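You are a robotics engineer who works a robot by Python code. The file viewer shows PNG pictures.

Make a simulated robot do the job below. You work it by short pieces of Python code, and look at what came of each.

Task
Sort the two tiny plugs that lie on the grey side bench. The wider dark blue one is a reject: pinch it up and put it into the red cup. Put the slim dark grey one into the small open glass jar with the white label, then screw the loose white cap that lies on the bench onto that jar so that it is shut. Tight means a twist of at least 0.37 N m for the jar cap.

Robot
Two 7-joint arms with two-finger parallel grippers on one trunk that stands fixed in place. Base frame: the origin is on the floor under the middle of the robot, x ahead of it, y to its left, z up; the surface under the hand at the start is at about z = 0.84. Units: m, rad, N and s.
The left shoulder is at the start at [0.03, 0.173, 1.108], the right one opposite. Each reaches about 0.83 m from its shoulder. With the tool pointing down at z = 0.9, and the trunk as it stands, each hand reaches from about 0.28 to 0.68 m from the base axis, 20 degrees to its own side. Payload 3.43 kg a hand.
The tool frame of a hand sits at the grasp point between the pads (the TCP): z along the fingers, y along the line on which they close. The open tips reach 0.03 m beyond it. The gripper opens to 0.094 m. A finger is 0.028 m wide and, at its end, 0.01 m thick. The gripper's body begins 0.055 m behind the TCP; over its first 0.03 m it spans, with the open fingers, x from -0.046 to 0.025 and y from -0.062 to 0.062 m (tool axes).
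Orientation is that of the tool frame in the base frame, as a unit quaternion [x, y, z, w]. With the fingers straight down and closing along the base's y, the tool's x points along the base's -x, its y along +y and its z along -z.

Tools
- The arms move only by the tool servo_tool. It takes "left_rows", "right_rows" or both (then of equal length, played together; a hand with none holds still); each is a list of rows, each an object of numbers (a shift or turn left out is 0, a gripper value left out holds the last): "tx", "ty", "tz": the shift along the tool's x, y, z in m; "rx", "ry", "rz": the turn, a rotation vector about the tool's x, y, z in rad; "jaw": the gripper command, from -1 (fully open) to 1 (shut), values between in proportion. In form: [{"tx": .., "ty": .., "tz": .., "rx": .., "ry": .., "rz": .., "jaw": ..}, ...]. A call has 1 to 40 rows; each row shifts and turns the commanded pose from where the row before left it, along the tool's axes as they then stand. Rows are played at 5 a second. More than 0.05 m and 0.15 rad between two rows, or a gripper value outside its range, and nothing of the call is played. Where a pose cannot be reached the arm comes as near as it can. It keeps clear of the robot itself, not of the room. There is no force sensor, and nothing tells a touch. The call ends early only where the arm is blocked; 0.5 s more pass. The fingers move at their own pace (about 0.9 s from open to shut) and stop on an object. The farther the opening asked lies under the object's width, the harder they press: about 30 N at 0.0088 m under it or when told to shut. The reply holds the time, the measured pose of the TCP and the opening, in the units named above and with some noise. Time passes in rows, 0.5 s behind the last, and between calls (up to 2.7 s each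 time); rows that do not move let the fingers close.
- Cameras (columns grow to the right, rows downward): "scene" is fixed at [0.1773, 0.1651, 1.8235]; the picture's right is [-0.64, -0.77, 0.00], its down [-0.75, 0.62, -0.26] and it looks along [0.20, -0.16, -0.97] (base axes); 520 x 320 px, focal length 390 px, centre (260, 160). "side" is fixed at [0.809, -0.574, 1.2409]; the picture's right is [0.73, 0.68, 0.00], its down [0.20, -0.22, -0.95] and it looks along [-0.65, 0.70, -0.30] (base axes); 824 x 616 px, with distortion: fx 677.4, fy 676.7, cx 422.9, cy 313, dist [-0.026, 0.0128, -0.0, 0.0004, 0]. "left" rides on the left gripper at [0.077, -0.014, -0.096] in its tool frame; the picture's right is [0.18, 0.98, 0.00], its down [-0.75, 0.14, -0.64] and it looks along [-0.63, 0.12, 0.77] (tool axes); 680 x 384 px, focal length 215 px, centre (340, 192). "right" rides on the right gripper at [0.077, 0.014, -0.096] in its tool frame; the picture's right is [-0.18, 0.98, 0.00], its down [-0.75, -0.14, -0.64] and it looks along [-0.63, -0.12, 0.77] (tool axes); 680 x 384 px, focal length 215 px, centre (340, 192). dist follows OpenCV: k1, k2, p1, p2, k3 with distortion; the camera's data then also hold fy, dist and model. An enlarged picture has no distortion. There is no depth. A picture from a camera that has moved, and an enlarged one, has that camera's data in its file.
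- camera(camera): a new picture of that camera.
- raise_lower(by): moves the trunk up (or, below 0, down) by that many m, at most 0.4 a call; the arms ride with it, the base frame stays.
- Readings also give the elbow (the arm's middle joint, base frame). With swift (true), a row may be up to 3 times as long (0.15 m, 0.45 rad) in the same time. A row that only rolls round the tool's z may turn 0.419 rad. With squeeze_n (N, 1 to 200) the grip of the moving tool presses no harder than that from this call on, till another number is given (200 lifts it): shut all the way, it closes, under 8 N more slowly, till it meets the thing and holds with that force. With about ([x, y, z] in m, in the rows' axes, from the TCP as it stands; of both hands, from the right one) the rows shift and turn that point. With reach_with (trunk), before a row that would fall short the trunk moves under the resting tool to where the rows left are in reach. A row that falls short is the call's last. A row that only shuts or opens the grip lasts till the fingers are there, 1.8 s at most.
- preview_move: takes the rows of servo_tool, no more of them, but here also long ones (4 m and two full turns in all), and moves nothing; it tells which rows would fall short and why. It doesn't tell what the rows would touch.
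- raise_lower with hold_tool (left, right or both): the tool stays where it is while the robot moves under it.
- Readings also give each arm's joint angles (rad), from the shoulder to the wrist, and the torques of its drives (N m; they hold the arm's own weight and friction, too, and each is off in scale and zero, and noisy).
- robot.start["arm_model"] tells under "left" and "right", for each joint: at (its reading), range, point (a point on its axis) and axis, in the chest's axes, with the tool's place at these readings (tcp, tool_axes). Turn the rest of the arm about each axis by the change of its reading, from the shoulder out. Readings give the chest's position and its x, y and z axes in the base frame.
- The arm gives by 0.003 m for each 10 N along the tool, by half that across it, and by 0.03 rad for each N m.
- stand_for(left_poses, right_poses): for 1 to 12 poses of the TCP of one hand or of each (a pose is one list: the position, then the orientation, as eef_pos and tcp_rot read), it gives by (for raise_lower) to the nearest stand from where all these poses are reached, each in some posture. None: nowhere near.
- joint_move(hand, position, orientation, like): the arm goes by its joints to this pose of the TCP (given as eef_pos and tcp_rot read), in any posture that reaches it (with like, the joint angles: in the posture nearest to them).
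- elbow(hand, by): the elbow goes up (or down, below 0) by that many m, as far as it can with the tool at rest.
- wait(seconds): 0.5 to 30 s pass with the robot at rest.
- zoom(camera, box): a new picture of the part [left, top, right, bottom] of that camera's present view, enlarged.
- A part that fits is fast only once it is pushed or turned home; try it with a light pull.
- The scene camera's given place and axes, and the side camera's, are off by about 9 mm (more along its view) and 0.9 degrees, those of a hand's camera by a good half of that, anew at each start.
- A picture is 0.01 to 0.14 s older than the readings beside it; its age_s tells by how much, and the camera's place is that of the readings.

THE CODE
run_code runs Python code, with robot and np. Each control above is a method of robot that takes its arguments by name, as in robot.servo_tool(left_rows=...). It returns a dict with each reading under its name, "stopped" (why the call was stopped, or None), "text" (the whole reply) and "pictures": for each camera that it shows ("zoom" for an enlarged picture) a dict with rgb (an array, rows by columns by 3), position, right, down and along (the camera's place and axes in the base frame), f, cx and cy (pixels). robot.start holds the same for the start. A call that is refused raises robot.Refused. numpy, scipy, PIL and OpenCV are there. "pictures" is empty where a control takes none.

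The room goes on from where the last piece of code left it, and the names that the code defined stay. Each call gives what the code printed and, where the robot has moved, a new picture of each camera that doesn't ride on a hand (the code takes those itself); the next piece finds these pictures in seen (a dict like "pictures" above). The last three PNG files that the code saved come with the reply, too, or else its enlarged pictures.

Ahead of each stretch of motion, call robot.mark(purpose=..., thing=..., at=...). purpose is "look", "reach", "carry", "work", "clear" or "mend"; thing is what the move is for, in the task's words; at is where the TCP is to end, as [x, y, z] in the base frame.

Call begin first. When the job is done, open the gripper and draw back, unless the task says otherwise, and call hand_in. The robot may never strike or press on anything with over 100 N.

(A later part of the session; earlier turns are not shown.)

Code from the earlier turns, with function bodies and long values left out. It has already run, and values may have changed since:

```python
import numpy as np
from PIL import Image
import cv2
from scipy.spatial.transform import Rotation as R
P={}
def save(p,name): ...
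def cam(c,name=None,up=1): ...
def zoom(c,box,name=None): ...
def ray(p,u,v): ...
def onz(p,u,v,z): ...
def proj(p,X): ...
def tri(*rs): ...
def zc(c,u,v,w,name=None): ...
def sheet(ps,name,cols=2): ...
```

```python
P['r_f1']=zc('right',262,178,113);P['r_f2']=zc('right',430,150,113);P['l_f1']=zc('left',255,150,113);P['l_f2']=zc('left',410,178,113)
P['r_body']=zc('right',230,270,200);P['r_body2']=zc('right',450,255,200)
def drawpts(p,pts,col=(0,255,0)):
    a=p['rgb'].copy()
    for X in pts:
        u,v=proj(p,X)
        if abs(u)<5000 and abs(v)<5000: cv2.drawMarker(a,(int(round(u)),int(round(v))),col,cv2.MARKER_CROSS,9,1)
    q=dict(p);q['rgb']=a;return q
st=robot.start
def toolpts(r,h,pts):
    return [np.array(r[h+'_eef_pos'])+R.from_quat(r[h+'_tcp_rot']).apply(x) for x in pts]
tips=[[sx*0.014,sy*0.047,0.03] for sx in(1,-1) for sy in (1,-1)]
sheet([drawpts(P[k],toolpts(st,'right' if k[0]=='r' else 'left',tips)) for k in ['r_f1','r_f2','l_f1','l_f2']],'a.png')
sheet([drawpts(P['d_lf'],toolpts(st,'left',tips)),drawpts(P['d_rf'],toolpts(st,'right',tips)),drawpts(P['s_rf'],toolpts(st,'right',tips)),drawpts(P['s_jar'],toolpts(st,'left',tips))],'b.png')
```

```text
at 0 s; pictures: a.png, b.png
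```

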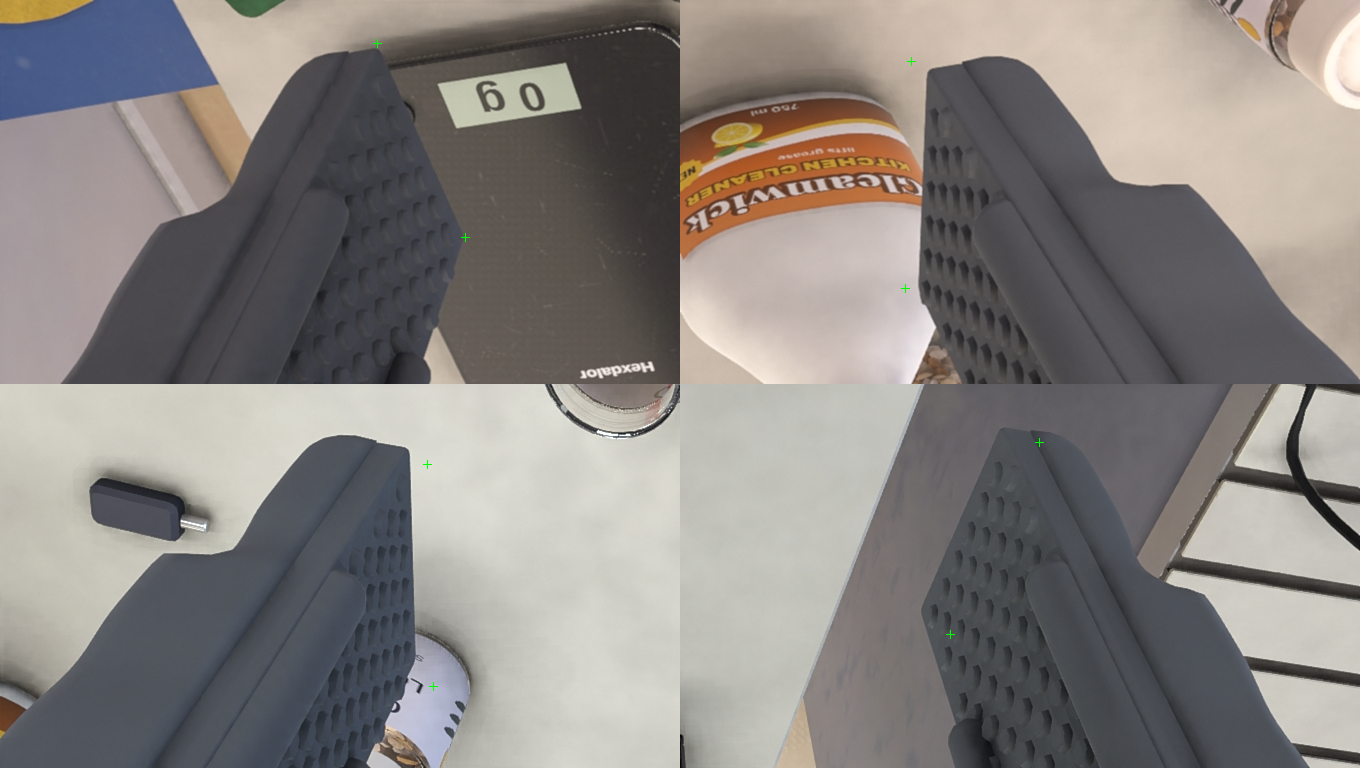

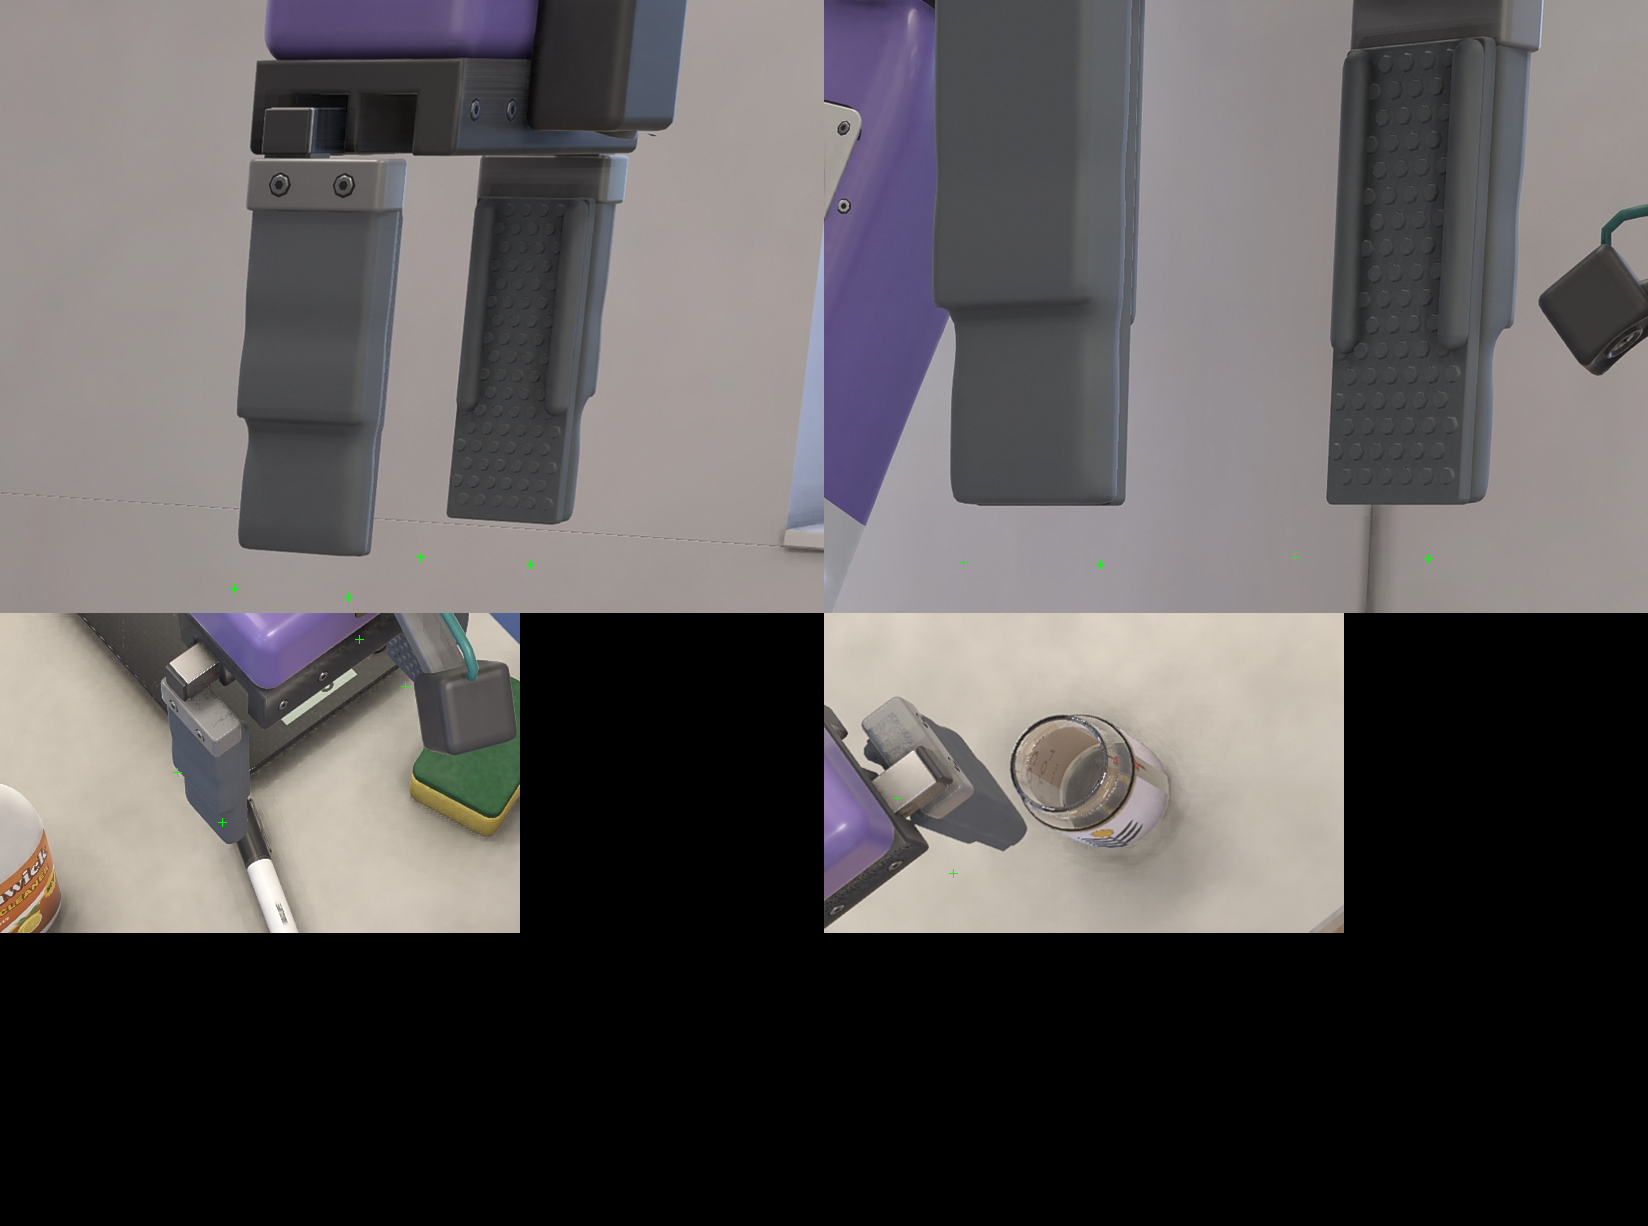

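```python
from scipy.optimize import least_squares
CAMOF={'s':'scene','d':'side','l':'left','r':'right'}
def camname(k): return CAMOF[k[0].lower()]
RD={} # readings for pictures
for k in P: RD[k]=st
obs=[] # (pic, pointname, u,v, sigma_px)
def add(name,*lst,s=2.0):
    for k,u,v in lst: obs.append((k,name,u,v,s))
add('blue',('s_blue',262,163),('d_blue',416,272),('r_blue',336,194))
add('bluepin',('s_blue',278,119),('d_blue',373,404),('r_blue',294,253))
add('grey',('s_grey',268,155),('d_grey',414,286),('r_grey',343,195),('l_grey',331,201))
add('greypin',('s_grey',222,186),('d_grey',479,264),('r_grey',405,188),('l_grey',403,214),s=2.5)
add('cap',('s_cap',263,155),('d_cap',413,260),('r_cap',340,173),('l_cap',323,206))
add('jar',('s_jar',235,149),('d_jar',425,118),('l_jar',320,253))
add('cup',('s_cup',261,142),('d_cup',413,119))
add('c1',('s_c1',270,150),('d_c1',341,560),('r_c1',328,148),s=3)
add('corn',('s_corn',230,131),('r_corn',381,228),s=2.5)
add('mark',('r_mark',353,52),('l_mark',326,57),s=3)
tobs=[('r_f1','right',1,-1,379,49),('r_f1','right',-1,-1,464,238),('r_f2','right',1,1,249,70),('r_f2','right',-1,1,240,298),
('l_f1','left',1,-1,409,64),('l_f1','left',-1,-1,415,284),('l_f2','left',1,1,321,45),('l_f2','left',-1,1,242,226),
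('d_lf','left',1,1,447,517),('d_lf','left',-1,1,559,523),('d_rf','right',1,1,503,503),('d_rf','right',-1,1,638,503)]
CN=['scene','side','left','right']
def corr(p,d):
    B=np.stack([p['right'],p['down'],p['along']],1)
    U,_,Vt=np.linalg.svd(B);B=U@Vt
    q=dict(p);q['position']=np.array(p['position'])+B@d[:3]
    B2=B@R.from_rotvec(d[3:]).as_matrix()
    q['right'],q['down'],q['along']=B2.T
    return q
def solve(verbose=True):
    global CD,PT,FG
    names=sorted({o[1] for o in obs})
    hp=sorted({id(RD[o[0]]):o[0] for o in obs if camname(o[0]) in('left','right')}.keys())
    x0=[0]*24+[0,0,0]
    for n in names:
        rs=[ray(P[o[0]],o[2],o[3]) for o in obs if o[1]==n]
        x0+=list(tri(*rs)[0])
    npar=len(x0)
    keys=sorted({(id(RD[o[0]]),camname(o[0])) for o in obs if camname(o[0]) in('left','right')})
    x0+=[0]*(6*len(keys))
    def f(x,det=False):
        cd={c:x[6*i:6*i+6] for i,c in enumerate(CN)}; fg=x[24:27]
        pt={n:x[27+3*i:30+3*i] for i,n in enumerate(names)}
        ex={k:x[npar+6*i:npar+6*i+6] for i,k in enumerate(keys)}
        r=[];lab=[]
        for k,n,u,v,s in obs:
            d=cd[camname(k)]+ex.get((id(RD[k]),camname(k)),0)
            e=proj(corr(P[k],d),pt[n])-[u,v]; r+=list(e/s);lab.append((k,n,e))
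        for k,h,sx,sy,u,v in tobs:
            X=toolpts(RD[k],h,[[sx*(0.014+fg[0]),sy*(RD[k][h+'_finger_gap']/2+fg[1]),0.03+fg[2]]])[0]
            e=proj(corr(P[k],cd[camname(k)]),X)-[u,v]; r+=list(e/4);lab.append((k,'tip',e))
        for c in CN:
            sp,sr=(0.006,0.010) if c in('scene','side') else (0.0035,0.006)
            r+=list(cd[c][:2]/sp)+[cd[c][2]/sp/1.7]+list(cd[c][3:]/sr)
        for k in keys: r+=list(ex[k][:3]/0.0003)+list(ex[k][3:]/0.001)
        r+=list(fg/0.001)
        if det: return cd,pt,fg,lab
        return np.array(r)
    s=least_squares(f,np.array(x0,float),x_scale=0.01)
    CD,PT,FG,lab=f(s.x,True)
    cov=np.linalg.inv(s.jac.T@s.jac); sd=np.sqrt(np.diag(cov))
    if verbose:
        print('cost',s.cost,'FG',FG)
        for c in CN: print(c,CD[c])
        for i,n in enumerate(names): print(n,PT[n],sd[27+3*i:30+3*i])
        print([(k,n,e.round(1)) for k,n,e in lab if np.abs(e).max()>3])
solve()
def C(k): return corr(P[k],CD[camname(k)])
```

```text
cost 9.000865534638075 FG [-0.0001  0.0006  0.0002]
scene [-0.0027  0.002  -0.0159  0.0015 -0.0104 -0.0099]
side [-0.004   0.0055  0.0076 -0.0032  0.0005 -0.0012]
left [ 0.0029  0.0026 -0.0049 -0.0005  0.0006  0.0009]
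right [-0.0012 -0.0007  0.0004  0.0008  0.0026 -0.0039]
blue [ 0.4029 -0.2001  0.8509] [0.0016 0.0019 0.0027]
bluepin [ 0.4163 -0.222   0.845 ] [0.0017 0.002  0.0028]
c1 [ 0.3328 -0.3966  0.8378] [0.002  0.0029 0.0033]
cap [0.4241 0.0706 0.8645] [0.0013 0.0013 0.0021]
corn [0.6036 0.2003 0.94  ] [0.0019 0.0016 0.0032]
cup [ 0.386  -0.0561  0.9488] [0.0014 0.0015 0.002 ]
grey [0.5466 0.1065 0.8492] [0.0016 0.0013 0.0022]
greypin [0.5495 0.13   0.8454] [0.0016 0.0014 0.0022]
jar [0.4301 0.2801 0.9318] [0.001  0.001  0.0016]
mark [ 0.5015 -0.1257  0.8464] [0.0019 0.002  0.0036]
[('r_f1', 'tip', array([1.8, 4.1])), ('r_f2', 'tip', array([-1. , -4.1])), ('l_f2', 'tip', array([-0.7,  3.2]))]
at 0 s; pictures: none, as the robot has not moved
```

```python
def vplane(p,u,v,X):
    o,d=ray(p,u,v); n=np.array([X[0]-o[0],X[1]-o[1],0]);n/=np.linalg.norm(n)
    return o+d*((X-o)@n)/(d@n)
c=C('d_blue');print('blue top face');B=[onz(c,u,v,PT['blue'][2]) for u,v in[(386,209),(498,222),(456,335),(332,318)]];print(np.array(B))
c=C('r_blue');B=np.array([onz(c,u,v,PT['blue'][2]-0.002) for u,v in[(345,123),(400,185),(334,263),(279,203)]]);print(B,np.linalg.norm(B-np.roll(B,1,0),axis=1))
d=PT['bluepin']-PT['blue'];print('blue dir',np.degrees(np.arctan2(d[1],d[0])),np.linalg.norm(d[:2]))
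d=PT['greypin']-PT['grey'];print('grey dir',np.degrees(np.arctan2(d[1],d[0])),np.linalg.norm(d[:2]))
c=C('r_grey');B=np.array([onz(c,u,v,PT['grey'][2]-0.002) for u,v in[(302,175),(386,169),(381,214),(298,221)]]);print(B,np.linalg.norm(B-np.roll(B,1,0),axis=1))
c=C('s_grey');B=np.array([onz(c,u,v,PT['grey'][2]-0.002) for u,v in[(231,160),(289,126),(305,153),(248,187)]]);print(B,np.linalg.norm(B-np.roll(B,1,0),axis=1))
c=C('d_cap');a=vplane(c,303,254,PT['cap']);b=vplane(c,522,270,PT['cap']);print('cap dia',np.linalg.norm(a-b))
a=vplane(c,298,365,PT['cap']);b=vplane(c,515,382,PT['cap']);print('cap bottom',(a+b)/2,np.linalg.norm(a-b))
c=C('d_jar')
for nm,l,r_ in [('rim',(340,111),(511,126)),('neck',(333,180),(507,196)),('shoulder',(308,228),(520,248)),('bottom',(290,470),(495,490))]:
    a=vplane(c,*l,PT['jar']);b=vplane(c,*r_,PT['jar']);print(nm,(a+b)/2,np.linalg.norm(a-b))
c=C('d_cup')
for nm,l,r_ in [('rim',(251,118),(574,126)),('bottom',(273,492),(537,498))]:
    a=vplane(c,*l,PT['cup']);b=vplane(c,*r_,PT['cup']);print('cup',nm,(a+b)/2,np.linalg.norm(a-b))
cs=corr(st['pictures']['scene'],CD['scene']);cd_=corr(st['pictures']['side'],CD['side'])
print('spray head',tri(ray(cs,178,32),ray(cd_,797,258)))
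print('spray base',onz(cs,199,82,0.84),onz(cd_,735,560,0.84))
print('trigger nozzle',onz(cs,160,47,1.09))
print('rack',onz(cs,103,145,.84),onz(cs,65,171,.84))
print('c2',onz(C('l_c2'),350,195,0.84))
print('sponge',onz(cs,315,64,.84))
```

```text
blue top face
[[ 0.3871 -0.1918  0.8509]
 [ 0.4029 -0.1819  0.8509]
 [ 0.4191 -0.2071  0.8509]
 [ 0.402  -0.2172  0.8509]]
[[ 0.3856 -0.191   0.8489]
 [ 0.4045 -0.1792  0.8489]
 [ 0.4213 -0.2085  0.8489]
 [ 0.4019 -0.2201  0.8489]] [0.0334 0.0223 0.0338 0.0226]
blue dir -58.59405980021714 0.025589081160329125
grey dir 83.06971115190345 0.023669811451296652
[[0.5371 0.0911 0.8472]
 [0.5406 0.1215 0.8472]
 [0.5567 0.1214 0.8472]
 [0.5536 0.0906 0.8472]] [0.0165 0.0307 0.016  0.0309]
[[0.5557 0.1201 0.8472]
 [0.5523 0.0907 0.8472]
 [0.5377 0.0927 0.8472]
 [0.5408 0.1217 0.8472]] [0.0149 0.0296 0.0148 0.0291]
cap dia 0.04284345841528961
cap bottom [0.4244 0.0707 0.8392] 0.04285765311967674
rim [0.4299 0.28   0.9316] 0.0376540250514765
neck [0.4303 0.2802 0.9146] 0.03853496873900935
shoulder [0.4301 0.2801 0.9022] 0.047159304110345406
bottom [0.4311 0.2805 0.8408] 0.04651610893237128
cup rim [ 0.3858 -0.0562  0.948 ] 0.08388164993235527
cup bottom [ 0.386  -0.056   0.8379] 0.0717589708295705
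spray head (array([0.6606, 0.013 , 1.1112]), [0.0032, 0.0032])
spray base [0.6705 0.0006 0.84  ] [ 0.6619 -0.0114  0.84  ]
trigger nozzle [0.6657 0.0594 1.09  ]
rack [0.6844 0.3111 0.84  ] [0.6871 0.4285 0.84  ]
c2 [0.3337 0.4781 0.84  ]
sponge [ 0.508 -0.288  0.84 ]
at 0 s; pictures: none, as the robot has not moved
```

```python
from scipy.spatial.transform import Slerp
def ori(xaz,lean=0):
    """tool down, tool +x (camera side) toward azimuth xaz (deg); lean>0: fingers swing toward +x side (camera up)"""
    a=np.radians(xaz); x=np.array([np.cos(a),np.sin(a),0]); z=np.array([0,0,-1.]); y=np.cross(z,x)
    return R.from_matrix(np.stack([x,y,z],1))*R.from_rotvec([0,np.radians(lean),0])
def pose(r,h): return np.array(r[h+'_eef_pos']),R.from_quat(r[h+'_tcp_rot'])
def torows(p0,R0,poses):
    rows=[]
    for q in poses:
        p,Rn=q[0],q[1]
        t=R0.inv().apply(np.array(p)-p0); r=(R0.inv()*Rn).as_rotvec()
        row=dict(tx=float(t[0]),ty=float(t[1]),tz=float(t[2]),rx=float(r[0]),ry=float(r[1]),rz=float(r[2]))
        if len(q)>2 and q[2] is not None: row['jaw']=float(q[2])
        rows.append(row);p0,R0=np.array(p,float),Rn
    return rows
def jaw(g): return float(np.clip(1-2*g/0.094,-1,1))
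print(ori(180).as_quat(), ori(-60,75).as_matrix())
def L(p,Rr): return [float(v) for v in list(p)+list(Rr.as_quat())]
for z in (0.947,0.985):
  for az in (0,90,180,270):
    print(z,az,robot.stand_for(right_poses=[L([0.43,0.28,z],ori(az))])['text'])
p0,R0=pose(st,'right')
r=robot.preview_move(right_rows=torows(p0,R0,[([0.424,0.07,1.0],ori(180)),([0.43,0.28,0.985],ori(180)),([0.43,0.28,0.945],ori(180))]))
print(r)
```

```text
[0. 1. 0. 0.] [[ 0.1294 -0.866   0.483 ]
 [-0.2241 -0.5    -0.8365]
 [ 0.9659  0.     -0.2588]]
0.947 0 by: None
0.947 90 by: None
0.947 180 by: None
0.947 270 by: None
0.985 0 by: None
0.985 90 by: None
0.985 180 by: None
0.985 270 by: None
{'stopped': None, 'text': 'right hand would fall short: row 2, 3 (row 2: the arm would meet the other arm; short by 0.023 m and 0.0 rad; the last pose is in reach with the trunk moved by 0.05 m; with reach_with the robot looks for a place from which the rows are in reach)', 'right hand would fall short': 'row 2, 3 (row 2: the arm would meet the other arm; short by 0.023 m and 0.0 rad; the last pose is in reach with the trunk moved by 0.05 m; with reach_with the robot looks for a place from which the rows are in reach)', 'pictures': {}}
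at 0 s; pictures: scene, side
```

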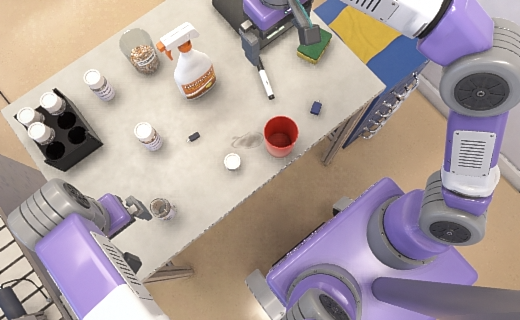

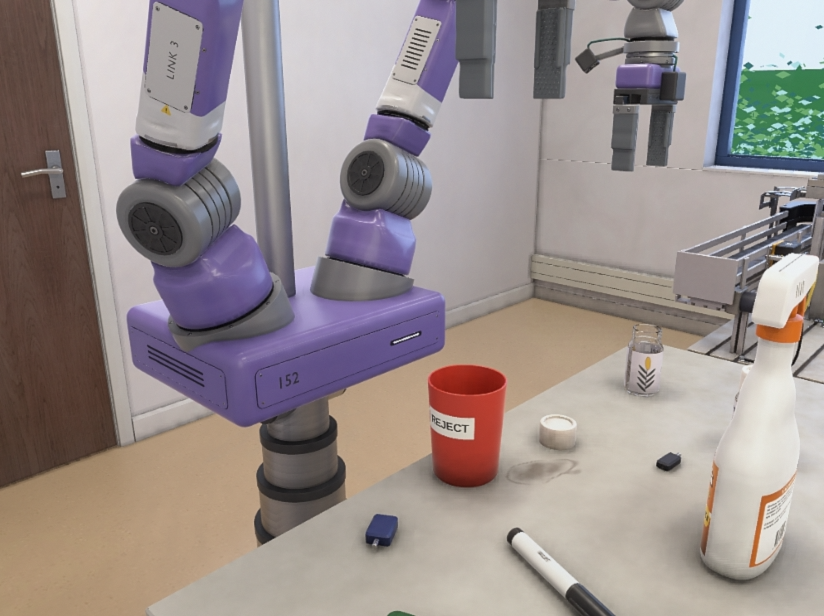

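```python
pl,Rl=pose(st,'left');pr,Rr=pose(st,'right')
def pv(lp=None,rp=None,rd=None):
    rd=rd or last
    kw={}
    if lp: kw['left_rows']=torows(*pose(rd,'left'),lp)
    if rp: kw['right_rows']=torows(*pose(rd,'right'),rp)
    try: return robot.preview_move(**kw)['text']
    except robot.Refused as e: return 'REF '+str(e)
last=st
J=np.array([0.4302,0.2802,0.932])
print('A: left holds, right caps')
for az in (-20,-40,-60):
    Rh=ori(az,76); ph=np.array([J[0],J[1],0.878])-Rh.apply([0,0,0.012])
    lp=[([0.42,0.3,1.05],ori(-97,0)),(ph+[0,0,0.08],Rh),(ph,Rh),(ph,Rh),(ph,Rh),(ph,Rh),(ph,Rh),(ph,Rh)]
    rp=[([0.424,0.0,1.1],ori(180)),([0.424,0.0,1.1],ori(-90)),([0.424,0.07,1.0],ori(0)),([0.43,0.28,0.985],ori(0)),([0.43,0.28,0.947],ori(0)),([0.43,0.28,0.947],ori(-90)),([0.43,0.28,0.947],ori(180)),([0.43,0.28,0.947],ori(90))]
    print(az,pv(lp,rp))
print('B: right holds, left caps')
for az in (30,45,60):
    Rh=ori(az,76); ph=np.array([J[0],J[1],0.878])-Rh.apply([0,0,0.012])
    rp=[([0.386,-0.056,1.05],ori(120)),([0.35,0.1,1.0],ori(az,40)),(ph-Rh.apply([0,0,0.06]),Rh),(ph,Rh),(ph,Rh),(ph,Rh),(ph,Rh),(ph,Rh)]
    lp=[([0.42,0.3,1.15],ori(180)),([0.42,0.3,1.15],ori(-90)),([0.43,0.28,1.1],ori(-20)),([0.43,0.28,0.985],ori(-20)),([0.43,0.28,0.947],ori(-20)),([0.43,0.28,0.947],ori(-110)),([0.43,0.28,0.947],ori(160)),([0.43,0.28,0.947],ori(70))]
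    print(az,pv(lp,rp))
```

```text
A: left holds, right caps
-20 every row is in reach
-40 every row is in reach
-60 every row is in reach
B: right holds, left caps
30 every row is in reach
45 every row is in reach
60 every row is in reach
at 0 s; pictures: scene, side
```

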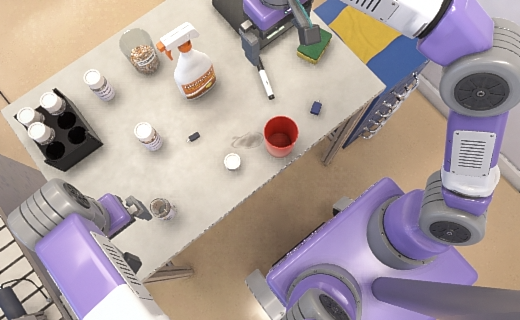

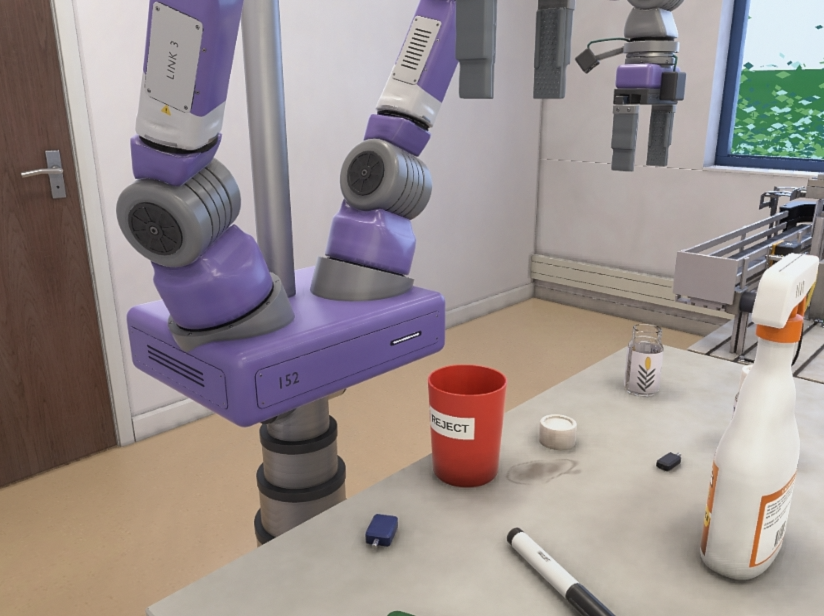

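```python
cl=C('L0')
for a,b in [((875,130),(742,262)),((783,233),(742,262)),((783,233),(676,251)),((875,130),(676,251)),((820,110),(674,293)),((748,205),(735,306))]:
    print(a,b,tri(ray(cl,a[0]/1.5,a[1]/1.5),ray(cd_,*b)))
AM=st['arm_model']
def fk(h,q,chest=np.array([0,0,1.108])):
    m=AM[h];Rt=R.identity();t=np.zeros(3);pts=[];ax=[]
    for i in range(7):
        p=np.array(m['point'][i]);a=np.array(m['axis'][i]);a=a/np.linalg.norm(a)
        pts.append(Rt.apply(p)+t+chest);ax.append(Rt.apply(a))
        Ri=R.from_rotvec(a*(q[i]-m['at'][i]))
        t=t+Rt.apply(p-Ri.apply(p));Rt=Rt*Ri
    return Rt.apply(m['tcp'])+t+chest, Rt*R.from_matrix(np.array(m['tool_axes']).T),np.array(pts),np.array(ax)
def ik(h,q,p,Rn,n=30):
    q=np.array(q,float);rg=np.array(AM[h]['range'])
    for _ in range(n):
        pp,RR,pts,ax=fk(h,q)
        e=np.r_[p-pp,(Rn*RR.inv()).as_rotvec()*0.3]
        Jm=np.vstack([np.cross(ax,pp-pts).T,ax.T*0.3])
        dq=Jm.T@np.linalg.solve(Jm@Jm.T+1e-4*np.eye(6),e)
        dq*=min(1,0.2/max(1e-9,np.abs(dq).max()))
        q=np.clip(q+dq,rg[:,0],rg[:,1])
    return q,np.linalg.norm(e)
def sim(h,q,wps):
    p,Rn,_,_=fk(h,q)
    for w in wps:
        s=Slerp([0,1],R.concatenate([Rn,w[1]]))
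        for t in np.linspace(0,1,11)[1:]: q,e=ik(h,q,p+(np.array(w[0])-p)*t,s(t),8)
        p,Rn=np.array(w[0]),w[1];pts=fk(h,q)[2]
        print(q.round(2),round(e,4),'elbow',pts[3].round(3),'wrist',pts[5].round(3))
    return q
Rh=ori(-45,76); ph=np.array([J[0],J[1],0.878])-Rh.apply([0,0,0.012])
sim('left',st['left_joint angles'],[([0.5466,0.1,0.87],ori(-97,0)),([0.52,0.13,1.0],ori(-90,10)),(ph+[0,0,0.08],Rh),(ph,Rh)])
sim('right',st['right_joint angles'],[([0.403,-0.2,0.87],ori(120.5)),([0.386,-0.056,1.0],ori(150)),([0.424,0.07,0.98],ori(270)),([0.424,0.07,0.88],ori(350)),([0.43,0.28,0.98],ori(350)),([0.43,0.28,0.947],ori(350))])
```

```text
(875, 130) (742, 262) (array([0.3536, 0.7397, 0.917 ]), [0.0482, 0.0482])
(783, 233) (742, 262) (array([0.4225, 0.6555, 0.9574]), [0.0032, 0.0032])
(783, 233) (676, 251) (array([0.3696, 0.5616, 1.0076]), [0.0337, 0.0337])
(875, 130) (676, 251) (array([0.3088, 0.65  , 0.9633]), [0.0014, 0.0014])
(820, 110) (674, 293) (array([0.3075, 0.665 , 0.8782]), [0.0006, 0.0006])
(748, 205) (735, 306) (array([0.4225, 0.6615, 0.877 ]), [0.0002, 0.0002])
[-0.22  1.02 -0.17  1.38 -0.28  0.8   1.77] 0.0 elbow [0.318 0.167 1.257] wrist [0.547 0.1   1.075]
[-0.14  0.68 -0.09  1.52 -0.14  0.97  1.72] 0.0 elbow [0.257 0.225 1.334] wrist [0.52  0.166 1.202]
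[1.34 0.69 0.62 2.1  1.15 0.79 0.35] 0.0 elbow [0.103 0.456 1.25 ] wrist [0.281 0.429 1.01 ]
[1.31 0.93 0.54 1.98 1.1  0.76 0.23] 0.0 elbow [0.118 0.478 1.177] wrist [0.281 0.429 0.93 ]
[-0.18  0.67 -0.33  2.08 -0.37  0.41  1.29] 0.0 elbow [ 0.256 -0.225  1.335] wrist [ 0.403 -0.2    1.075]
[-0.49  0.48 -0.12  2.03 -0.38  0.8   1.18] 0.0 elbow [ 0.191 -0.19   1.389] wrist [ 0.386 -0.056  1.205]
[-0.31  0.84  0.38  1.67 -0.68  1.01 -0.5 ] 0.0 elbow [ 0.275 -0.153  1.319] wrist [0.424 0.07  1.185]
[-0.13  1.08  0.53  1.7  -1.04  0.95 -1.68] 0.0 elbow [ 0.325 -0.164  1.244] wrist [0.424 0.07  1.085]
[-0.66  1.45  0.64  0.66 -0.87  1.48 -1.86] 0.0 elbow [0.273 0.025 1.191] wrist [0.43  0.28  1.185]
[-0.63  1.49  0.63  0.71 -0.89  1.41 -1.84] 0.0 elbow [0.279 0.023 1.178] wrist [0.43  0.28  1.152]
at 0 s; pictures: none, as the robot has not moved
```

```python
from scipy.interpolate import PchipInterpolator
from scipy.spatial.transform import RotationSpline
def plan(p0,R0,wps,v=0.04,w=0.135,g0=None,ramp=3,nmin=3):
    """wps: (pos,Rot,gap or None). smooth path, eased."""
    ps=[np.array(p0,float)]+[np.array(x[0],float) for x in wps]; Rs=[R0]+[x[1] for x in wps]
    c=[0]
    for i in range(1,len(ps)): c.append(c[-1]+max(np.linalg.norm(ps[i]-ps[i-1])/v,(Rs[i-1].inv()*Rs[i]).magnitude()/w,0.05))
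    c=np.array(c)
    fp=PchipInterpolator(c,np.array(ps)) if len(ps)>2 else (lambda s: ps[0]+np.outer(np.atleast_1d(s)/c[-1],ps[1]-ps[0]))
    qs=[Rs[0].as_quat()]
    for r_ in Rs[1:]:
        q=r_.as_quat(); qs.append(q if q@qs[-1]>=0 else -q)
    if len(ps)>2:
        fq=PchipInterpolator(c,np.array(qs)); fr=lambda s:R.from_quat(fq(s))
    else: fr=Slerp(c,R.concatenate(Rs))
    s=np.linspace(0,c[-1],600);pp=fp(s);rr=fr(s)
    d=np.maximum(np.linalg.norm(np.diff(pp,axis=0),axis=1)/v,(rr[:-1].inv()*rr[1:]).magnitude()/w)+1e-9
    u=np.r_[0,np.cumsum(d)]
    n=max(nmin,int(np.ceil(u[-1]+ramp-1)))
    while True:
        k=np.arange(n)+0.5; vel=np.minimum(1,np.minimum(k,n-k)/ramp+0.15)
        if vel.sum()>=u[-1]: break
        n+=1
    ss=np.clip(np.interp(np.cumsum(vel)/vel.sum()*u[-1],u,s),0,c[-1])
    gs=None
    if any(len(x)>2 and x[2] is not None for x in wps):
        gl=[g0]
        for x in wps: gl.append(x[2] if len(x)>2 and x[2] is not None else gl[-1])
        gs=np.interp(ss,c,gl)
    return [(fp(np.array([t]))[0],fr(np.array([t]))[0],None if gs is None else jaw(gs[i])) for i,t in enumerate(ss)]
CMD={'left':pose(st,'left'),'right':pose(st,'right')}
def show(r,hs=('left','right')):
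    print('t',r['time'],'stopped',r['stopped'])
    for h in hs:
        p,Rn=pose(r,h)
        print(h,p,'err',(p-CMD[h][0]).round(4),(Rn*CMD[h][1].inv()).as_rotvec().round(4),'gap',r[h+'_finger_gap'],'\n  q',r[h+'_joint angles'],'tq',r[h+'_joint torques'],'elbow',r[h+'_elbow'])
    print('chest',r['chest position'])
def play(h,poses,quiet=False,**kw):
    global last
    rows=torows(*CMD[h],poses)
    r=robot.servo_tool(**{h+'_rows':rows},**kw); last=r
    CMD[h]=(np.array(poses[-1][0],float),poses[-1][1])
    if not quiet: print(len(rows),'rows');show(r,(h,))
    if r['stopped'] or 'short' in r['text']: print(r['text'])
    return r
def go(h,wps,v=0.04,w=0.135,ramp=3,tail=(),check=True,nmin=3,**kw):
    poses=plan(*CMD[h],wps,v,w,last[h+'_finger_gap'],ramp,nmin)
    poses+=[(poses[-1][0],poses[-1][1],j) for j in tail]
    if check:
        t=robot.preview_move(**{h+'_rows':torows(*CMD[h],poses)})['text']
        if 'every row' not in t: raise RuntimeError(t)
    return play(h,poses,**kw)
def snap(k,c,X,wd,name=None,draw=None):
    """zoomed picture of camera c centred on world point X"""
    p=cam(c); u,v=proj(corr(p,CD[c]),X); P[k]=zc(c,u,v,wd,name); RD[k]=last; return P[k]
BL=np.array([0.403,-0.200]);Rb=ori(300.3)
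robot.mark(purpose='reach',thing='wider dark blue plug',at=[0.403,-0.200,0.871])
r=go('right',[([0.412,-0.18,1.06],ori(260),0.06),([*BL,0.925],Rb,0.05)])
print(r['pictures'].keys())
P['R1']=cam('right','a.png',1.5);RD['R1']=last
snap('r1_blue','right',PT['blue'],130);snap('d1_blue','side',[*BL,0.87],200)
sheet([drawpts(C('r1_blue'),[PT['blue'],PT['bluepin']]),drawpts(C('d1_blue'),toolpts(last,'right',[[sx*0.014,sy*last['right_finger_gap']/2,0.03] for sx in(1,-1) for sy in (1,-1)]))],'b.png')
```

```text
18 rows
t 4.5 stopped None
right [ 0.4028 -0.2002  0.9261] err [-0.0002 -0.0002  0.0011] [ 0.0025 -0.0037  0.0037] gap 0.0501 
  q [0.131, 0.506, 0.105, 2.086, -0.693, 0.656, -1.564] tq [-5.17, -11.22, 2.56, -3.53, -0.03, -0.13, -0.08] elbow [0.2203, -0.2859, 1.3498]
chest [-0.0003, -0.0004, 1.1078]
dict_keys([])
at 4 s; pictures: scene, side, a.png, b.png
```

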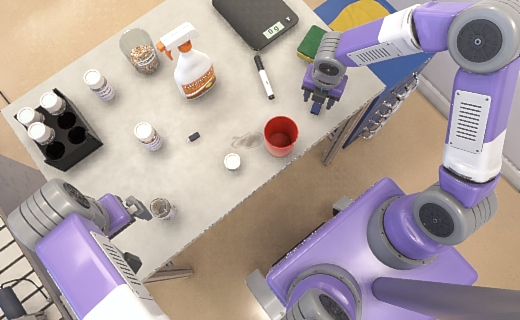

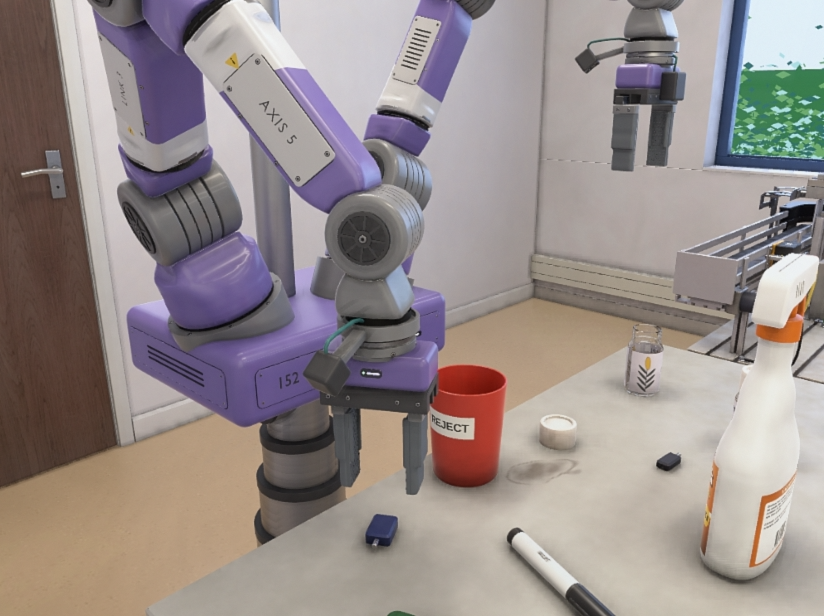

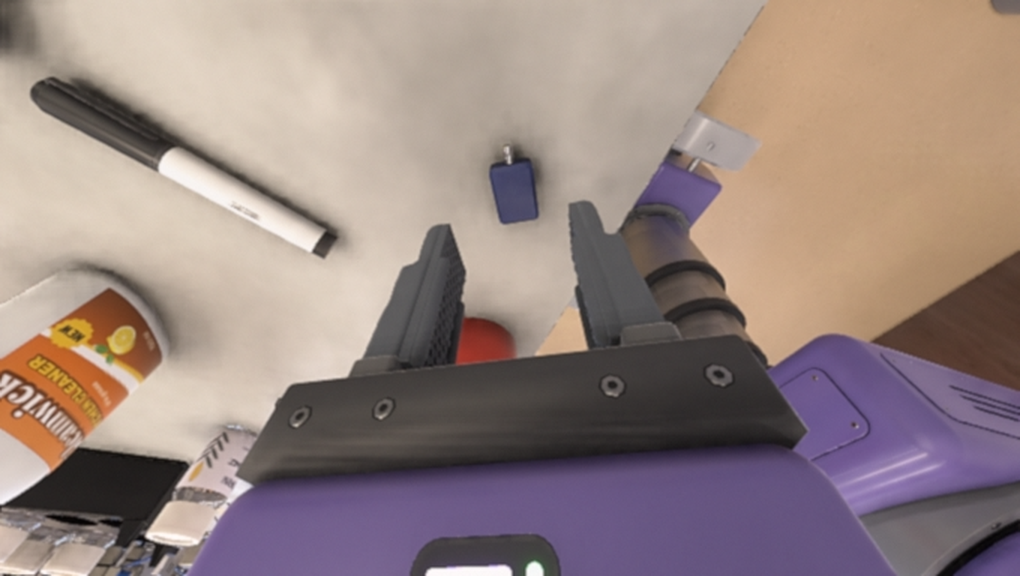

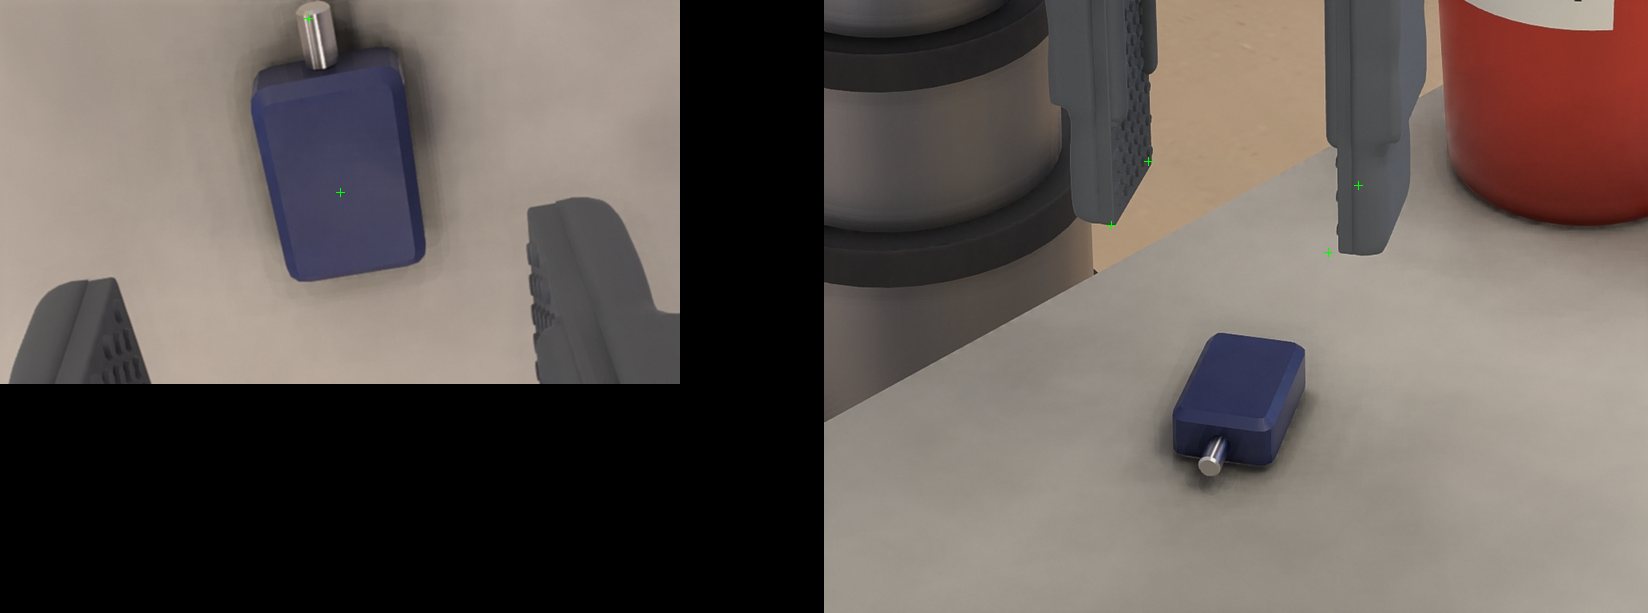

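```python
add('blue',('r1_blue',343,187),s=3);add('bluepin',('r1_blue',314,8),s=3)
tobs+=[('r1_blue','right',1,1,529,211),('r1_blue','right',1,-1,115,279),('d1_blue','right',1,1,289,223),('d1_blue','right',1,-1,515,252),('d1_blue','right',-1,1,328,160)]
solve()
c=C('d_cap');a=vplane(c,298,365,PT['cap']);b=vplane(c,515,382,PT['cap']);print('cap bottom',(a+b)/2)
c=C('d_blue');t=onz(c,456,335,PT['blue'][2]);print(t,vplane(c,455,406,t))
```

```text
cost 11.786181943054467 FG [-0.0001  0.0008  0.0002]
scene [-0.0032  0.002  -0.017   0.0018 -0.0089 -0.0101]
side [-0.0045  0.0065  0.006  -0.0019  0.0001  0.0012]
left [ 0.003   0.0029 -0.0053  0.0009 -0.0003  0.0006]
right [-0.0005 -0.0008  0.0001  0.0006 -0.0003 -0.0056]
blue [ 0.4025 -0.2014  0.8508] [0.0005 0.0006 0.0013]
bluepin [ 0.4158 -0.2236  0.845 ] [0.0005 0.0006 0.0013]
c1 [ 0.3322 -0.3982  0.8381] [0.001  0.0007 0.0016]
cap [0.4238 0.0695 0.8641] [0.0006 0.0008 0.0012]
corn [0.6036 0.1996 0.939 ] [0.0015 0.0015 0.0028]
cup [ 0.3856 -0.0571  0.9487] [0.0008 0.001  0.0012]
grey [0.5464 0.1054 0.8486] [0.0006 0.001  0.0013]
greypin [0.5493 0.1289 0.8447] [0.0007 0.001  0.0013]
jar [0.4298 0.2796 0.9312] [0.0007 0.0008 0.0012]
mark [ 0.501  -0.1269  0.8465] [0.0012 0.0016 0.0029]
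[('r_f1', 'tip', array([-0.1,  4. ])), ('r_f2', 'tip', array([-2. , -3.1])), ('l_f2', 'tip', array([-0.4,  3.3])), ('r1_blue', 'tip', array([ 4.2, -0.9]))]
cap bottom [0.424  0.0697 0.8388]
[ 0.4187 -0.2086  0.8508] [ 0.4184 -0.2088  0.8379]
at 4 s; pictures: none, as the robot has not moved
```

```python
BL=PT['blue'][:2].copy()
robot.mark(purpose='reach',thing='wider dark blue plug',at=[*map(float,BL),0.870])
r=go('right',[([*BL,0.870],Rb,0.04)],v=0.02,ramp=2,tail=(1.0,),squeeze_n=15)
snap('r2','right',PT['blue'],260);snap('d2','side',[*BL,0.86],160)
sheet([P['r2'],P['d2']],'a.png')
```

```text
6 rows
t 7.1 stopped None
right [ 0.4021 -0.2005  0.8704] err [-0.0004  0.0009  0.0004] [ 0.0017 -0.001   0.0037] gap 0.0234 
  q [0.12, 0.642, 0.024, 2.086, -0.801, 0.515, -1.48] tq [-5.42, -12.11, 2.6, -2.99, 0.01, -0.02, 0.01] elbow [0.25, -0.2782, 1.32]
chest [-0.0003, -0.0004, 1.1078]
at 7 s; pictures: scene, side, a.png
```

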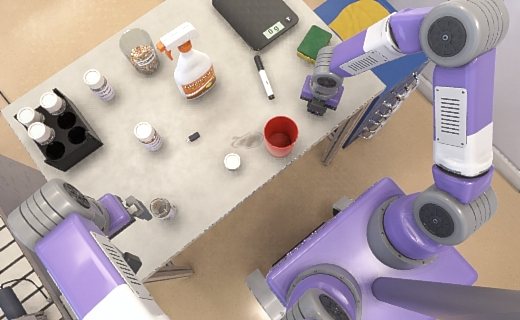

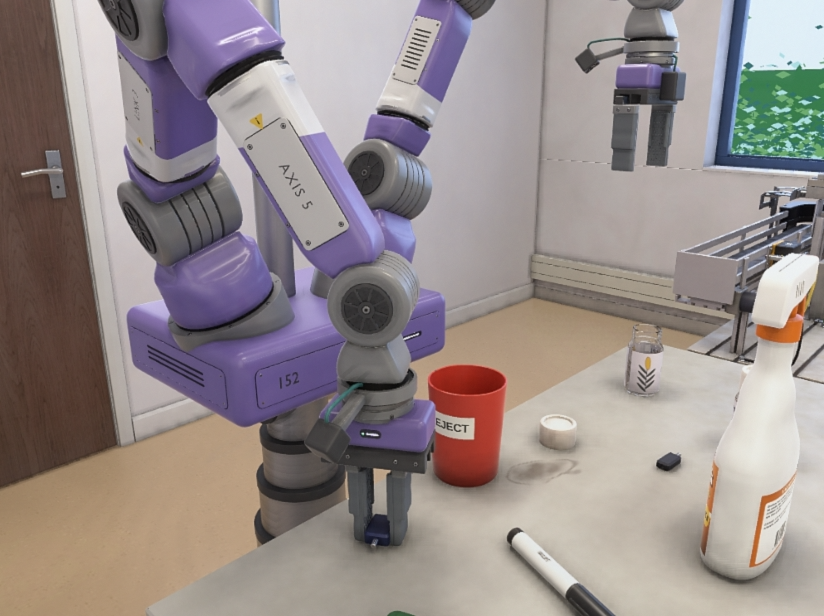

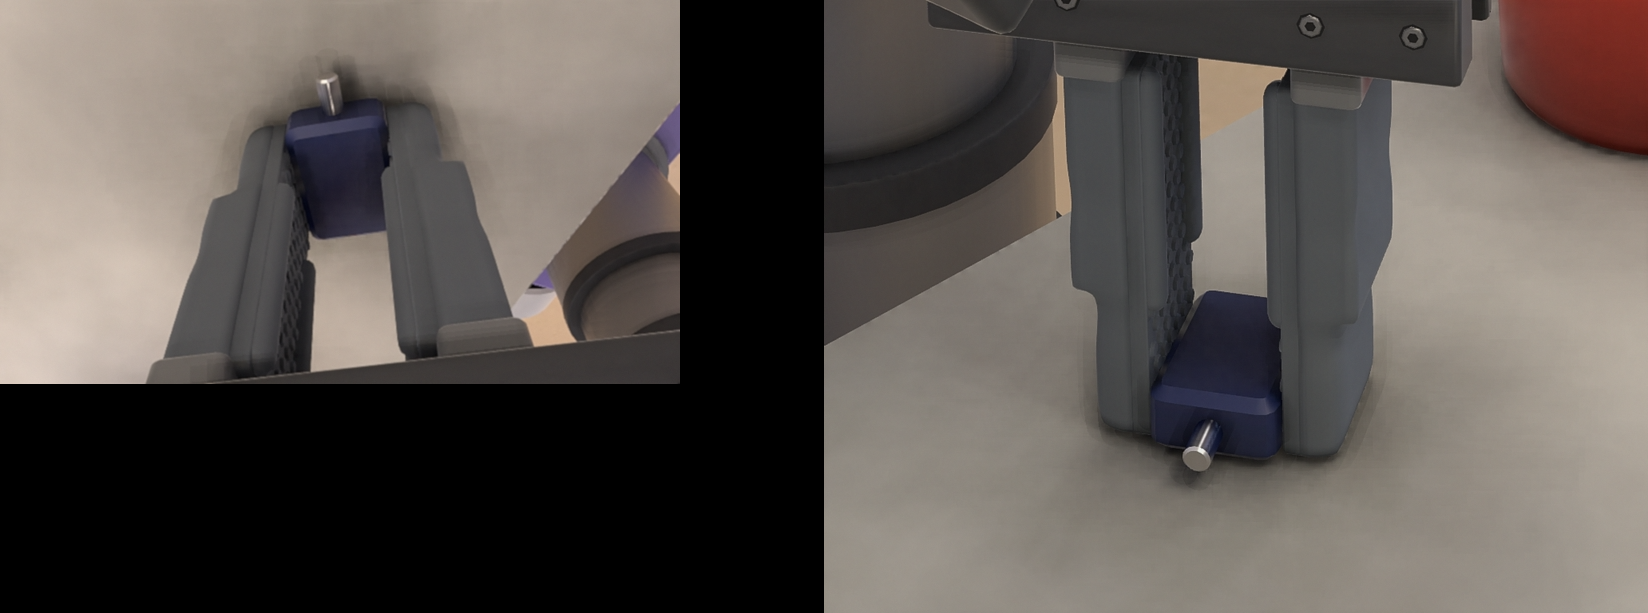

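```python
CU=PT['cup'][:2].copy();Rc=ori(345)
robot.mark(purpose='carry',thing='wider dark blue plug into the red cup',at=[*map(float,CU),0.905])
wps=[([0.402,-0.197,0.93],ori(303)),([0.394,-0.135,1.008],ori(320)),([CU[0],CU[1]-0.004,1.003],ori(341)),([*CU,0.965],Rc),([*CU,0.905],Rc)]
for q in plan(*CMD['right'],wps,0.03,0.135): print(q[0])
r=go('right',wps,v=0.03)
snap('r3','right',[*CU,0.89],400);snap('d3','side',[*CU,0.93],240)
sheet([P['r3'],P['d3']],'a.png')
```

```text
[ 0.4025 -0.2013  0.8792]
[ 0.4024 -0.2004  0.8981]
[ 0.4021 -0.1975  0.9266]
[ 0.401  -0.1892  0.9544]
[ 0.399  -0.1743  0.9793]
[ 0.3964 -0.1543  1.0001]
[ 0.3931 -0.1276  1.0079]
[ 0.3897 -0.0987  1.0071]
[ 0.3866 -0.0716  1.0052]
[ 0.3856 -0.0585  0.9909]
[ 0.3856 -0.0571  0.9618]
[ 0.3856 -0.0571  0.9332]
[ 0.3856 -0.0571  0.9142]
[ 0.3856 -0.0571  0.905 ]
14 rows
t 10.4 stopped None
right [ 0.3854 -0.0563  0.9051] err [-0.0002  0.0008  0.0001] [-0.     -0.      0.0009] gap 0.023 
  q [-0.08, 0.703, 0.264, 2.091, -0.878, 0.679, -1.806] tq [-6.15, -12.06, 3.19, -3.12, -0.11, -0.14, 0.01] elbow [0.2646, -0.2234, 1.328]
chest [-0.0003, -0.0005, 1.1078]
at 10 s; pictures: scene, side, a.png
```

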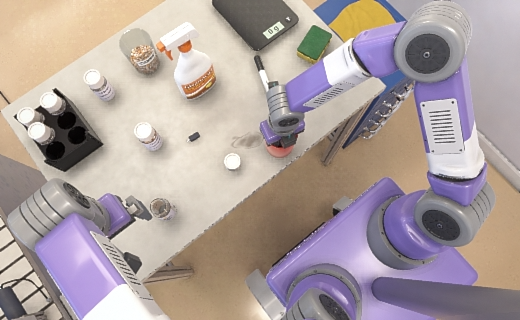

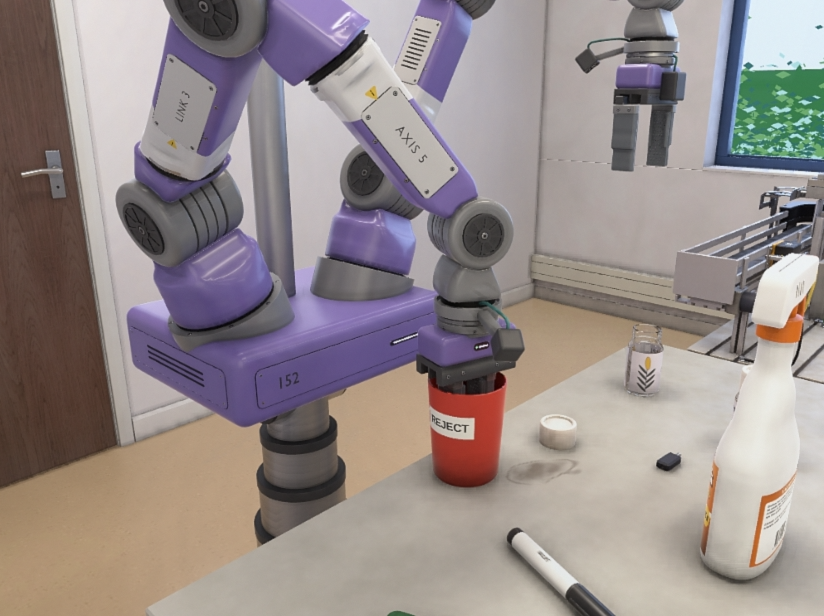

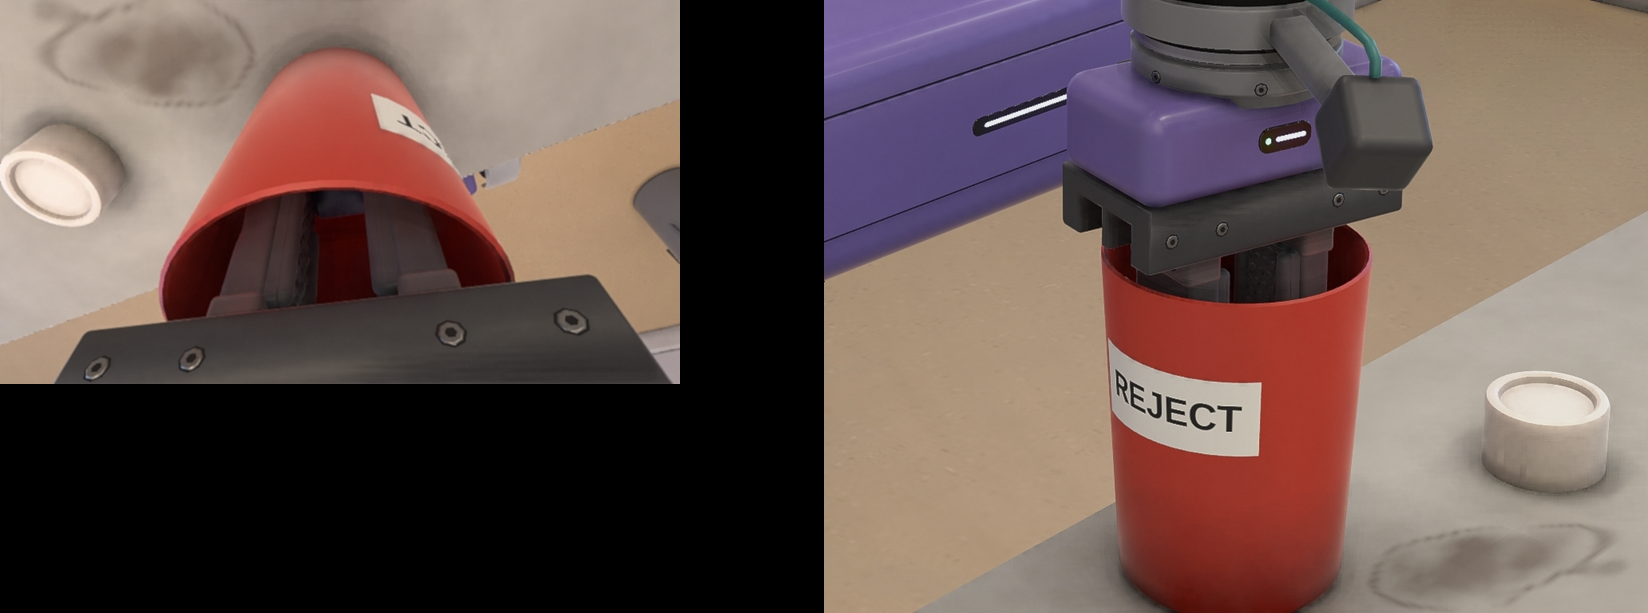

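```python
robot.mark(purpose='clear',thing='wider dark blue plug in the red cup',at=[*map(float,CU),1.02])
p,Rn=CMD['right']
poses=[(p,Rn,jaw(0.031))]*3+plan(p,Rn,[([*CU,1.02],Rc)],0.035,ramp=2)
r=play('right',poses)
snap('r4','right',[*CU,0.86],200);snap('r4_cap','right',PT['cap'],113);snap('r4_grey','right',PT['grey'],113);snap('s4','scene',[*CU,0.86],86)
sheet([P['r4'],drawpts(C('r4_cap'),[PT['cap']]),drawpts(C('r4_grey'),[PT['grey'],PT['greypin']]),P['s4']],'a.png')
```

```text
8 rows
t 12.9 stopped None
right [ 0.3845 -0.0564  1.0212] err [-0.0011  0.0007  0.0012] [-0.     -0.      0.0009] gap 0.0311 
  q [-0.044, 0.466, 0.433, 2.018, -0.628, 0.963, -1.995] tq [-4.91, -10.97, 3.72, -5.06, 0.14, -0.05, -0.03] elbow [0.2046, -0.2453, 1.3724]
chest [-0.0002, -0.0004, 1.1078]
at 13 s; pictures: scene, side, a.png
```

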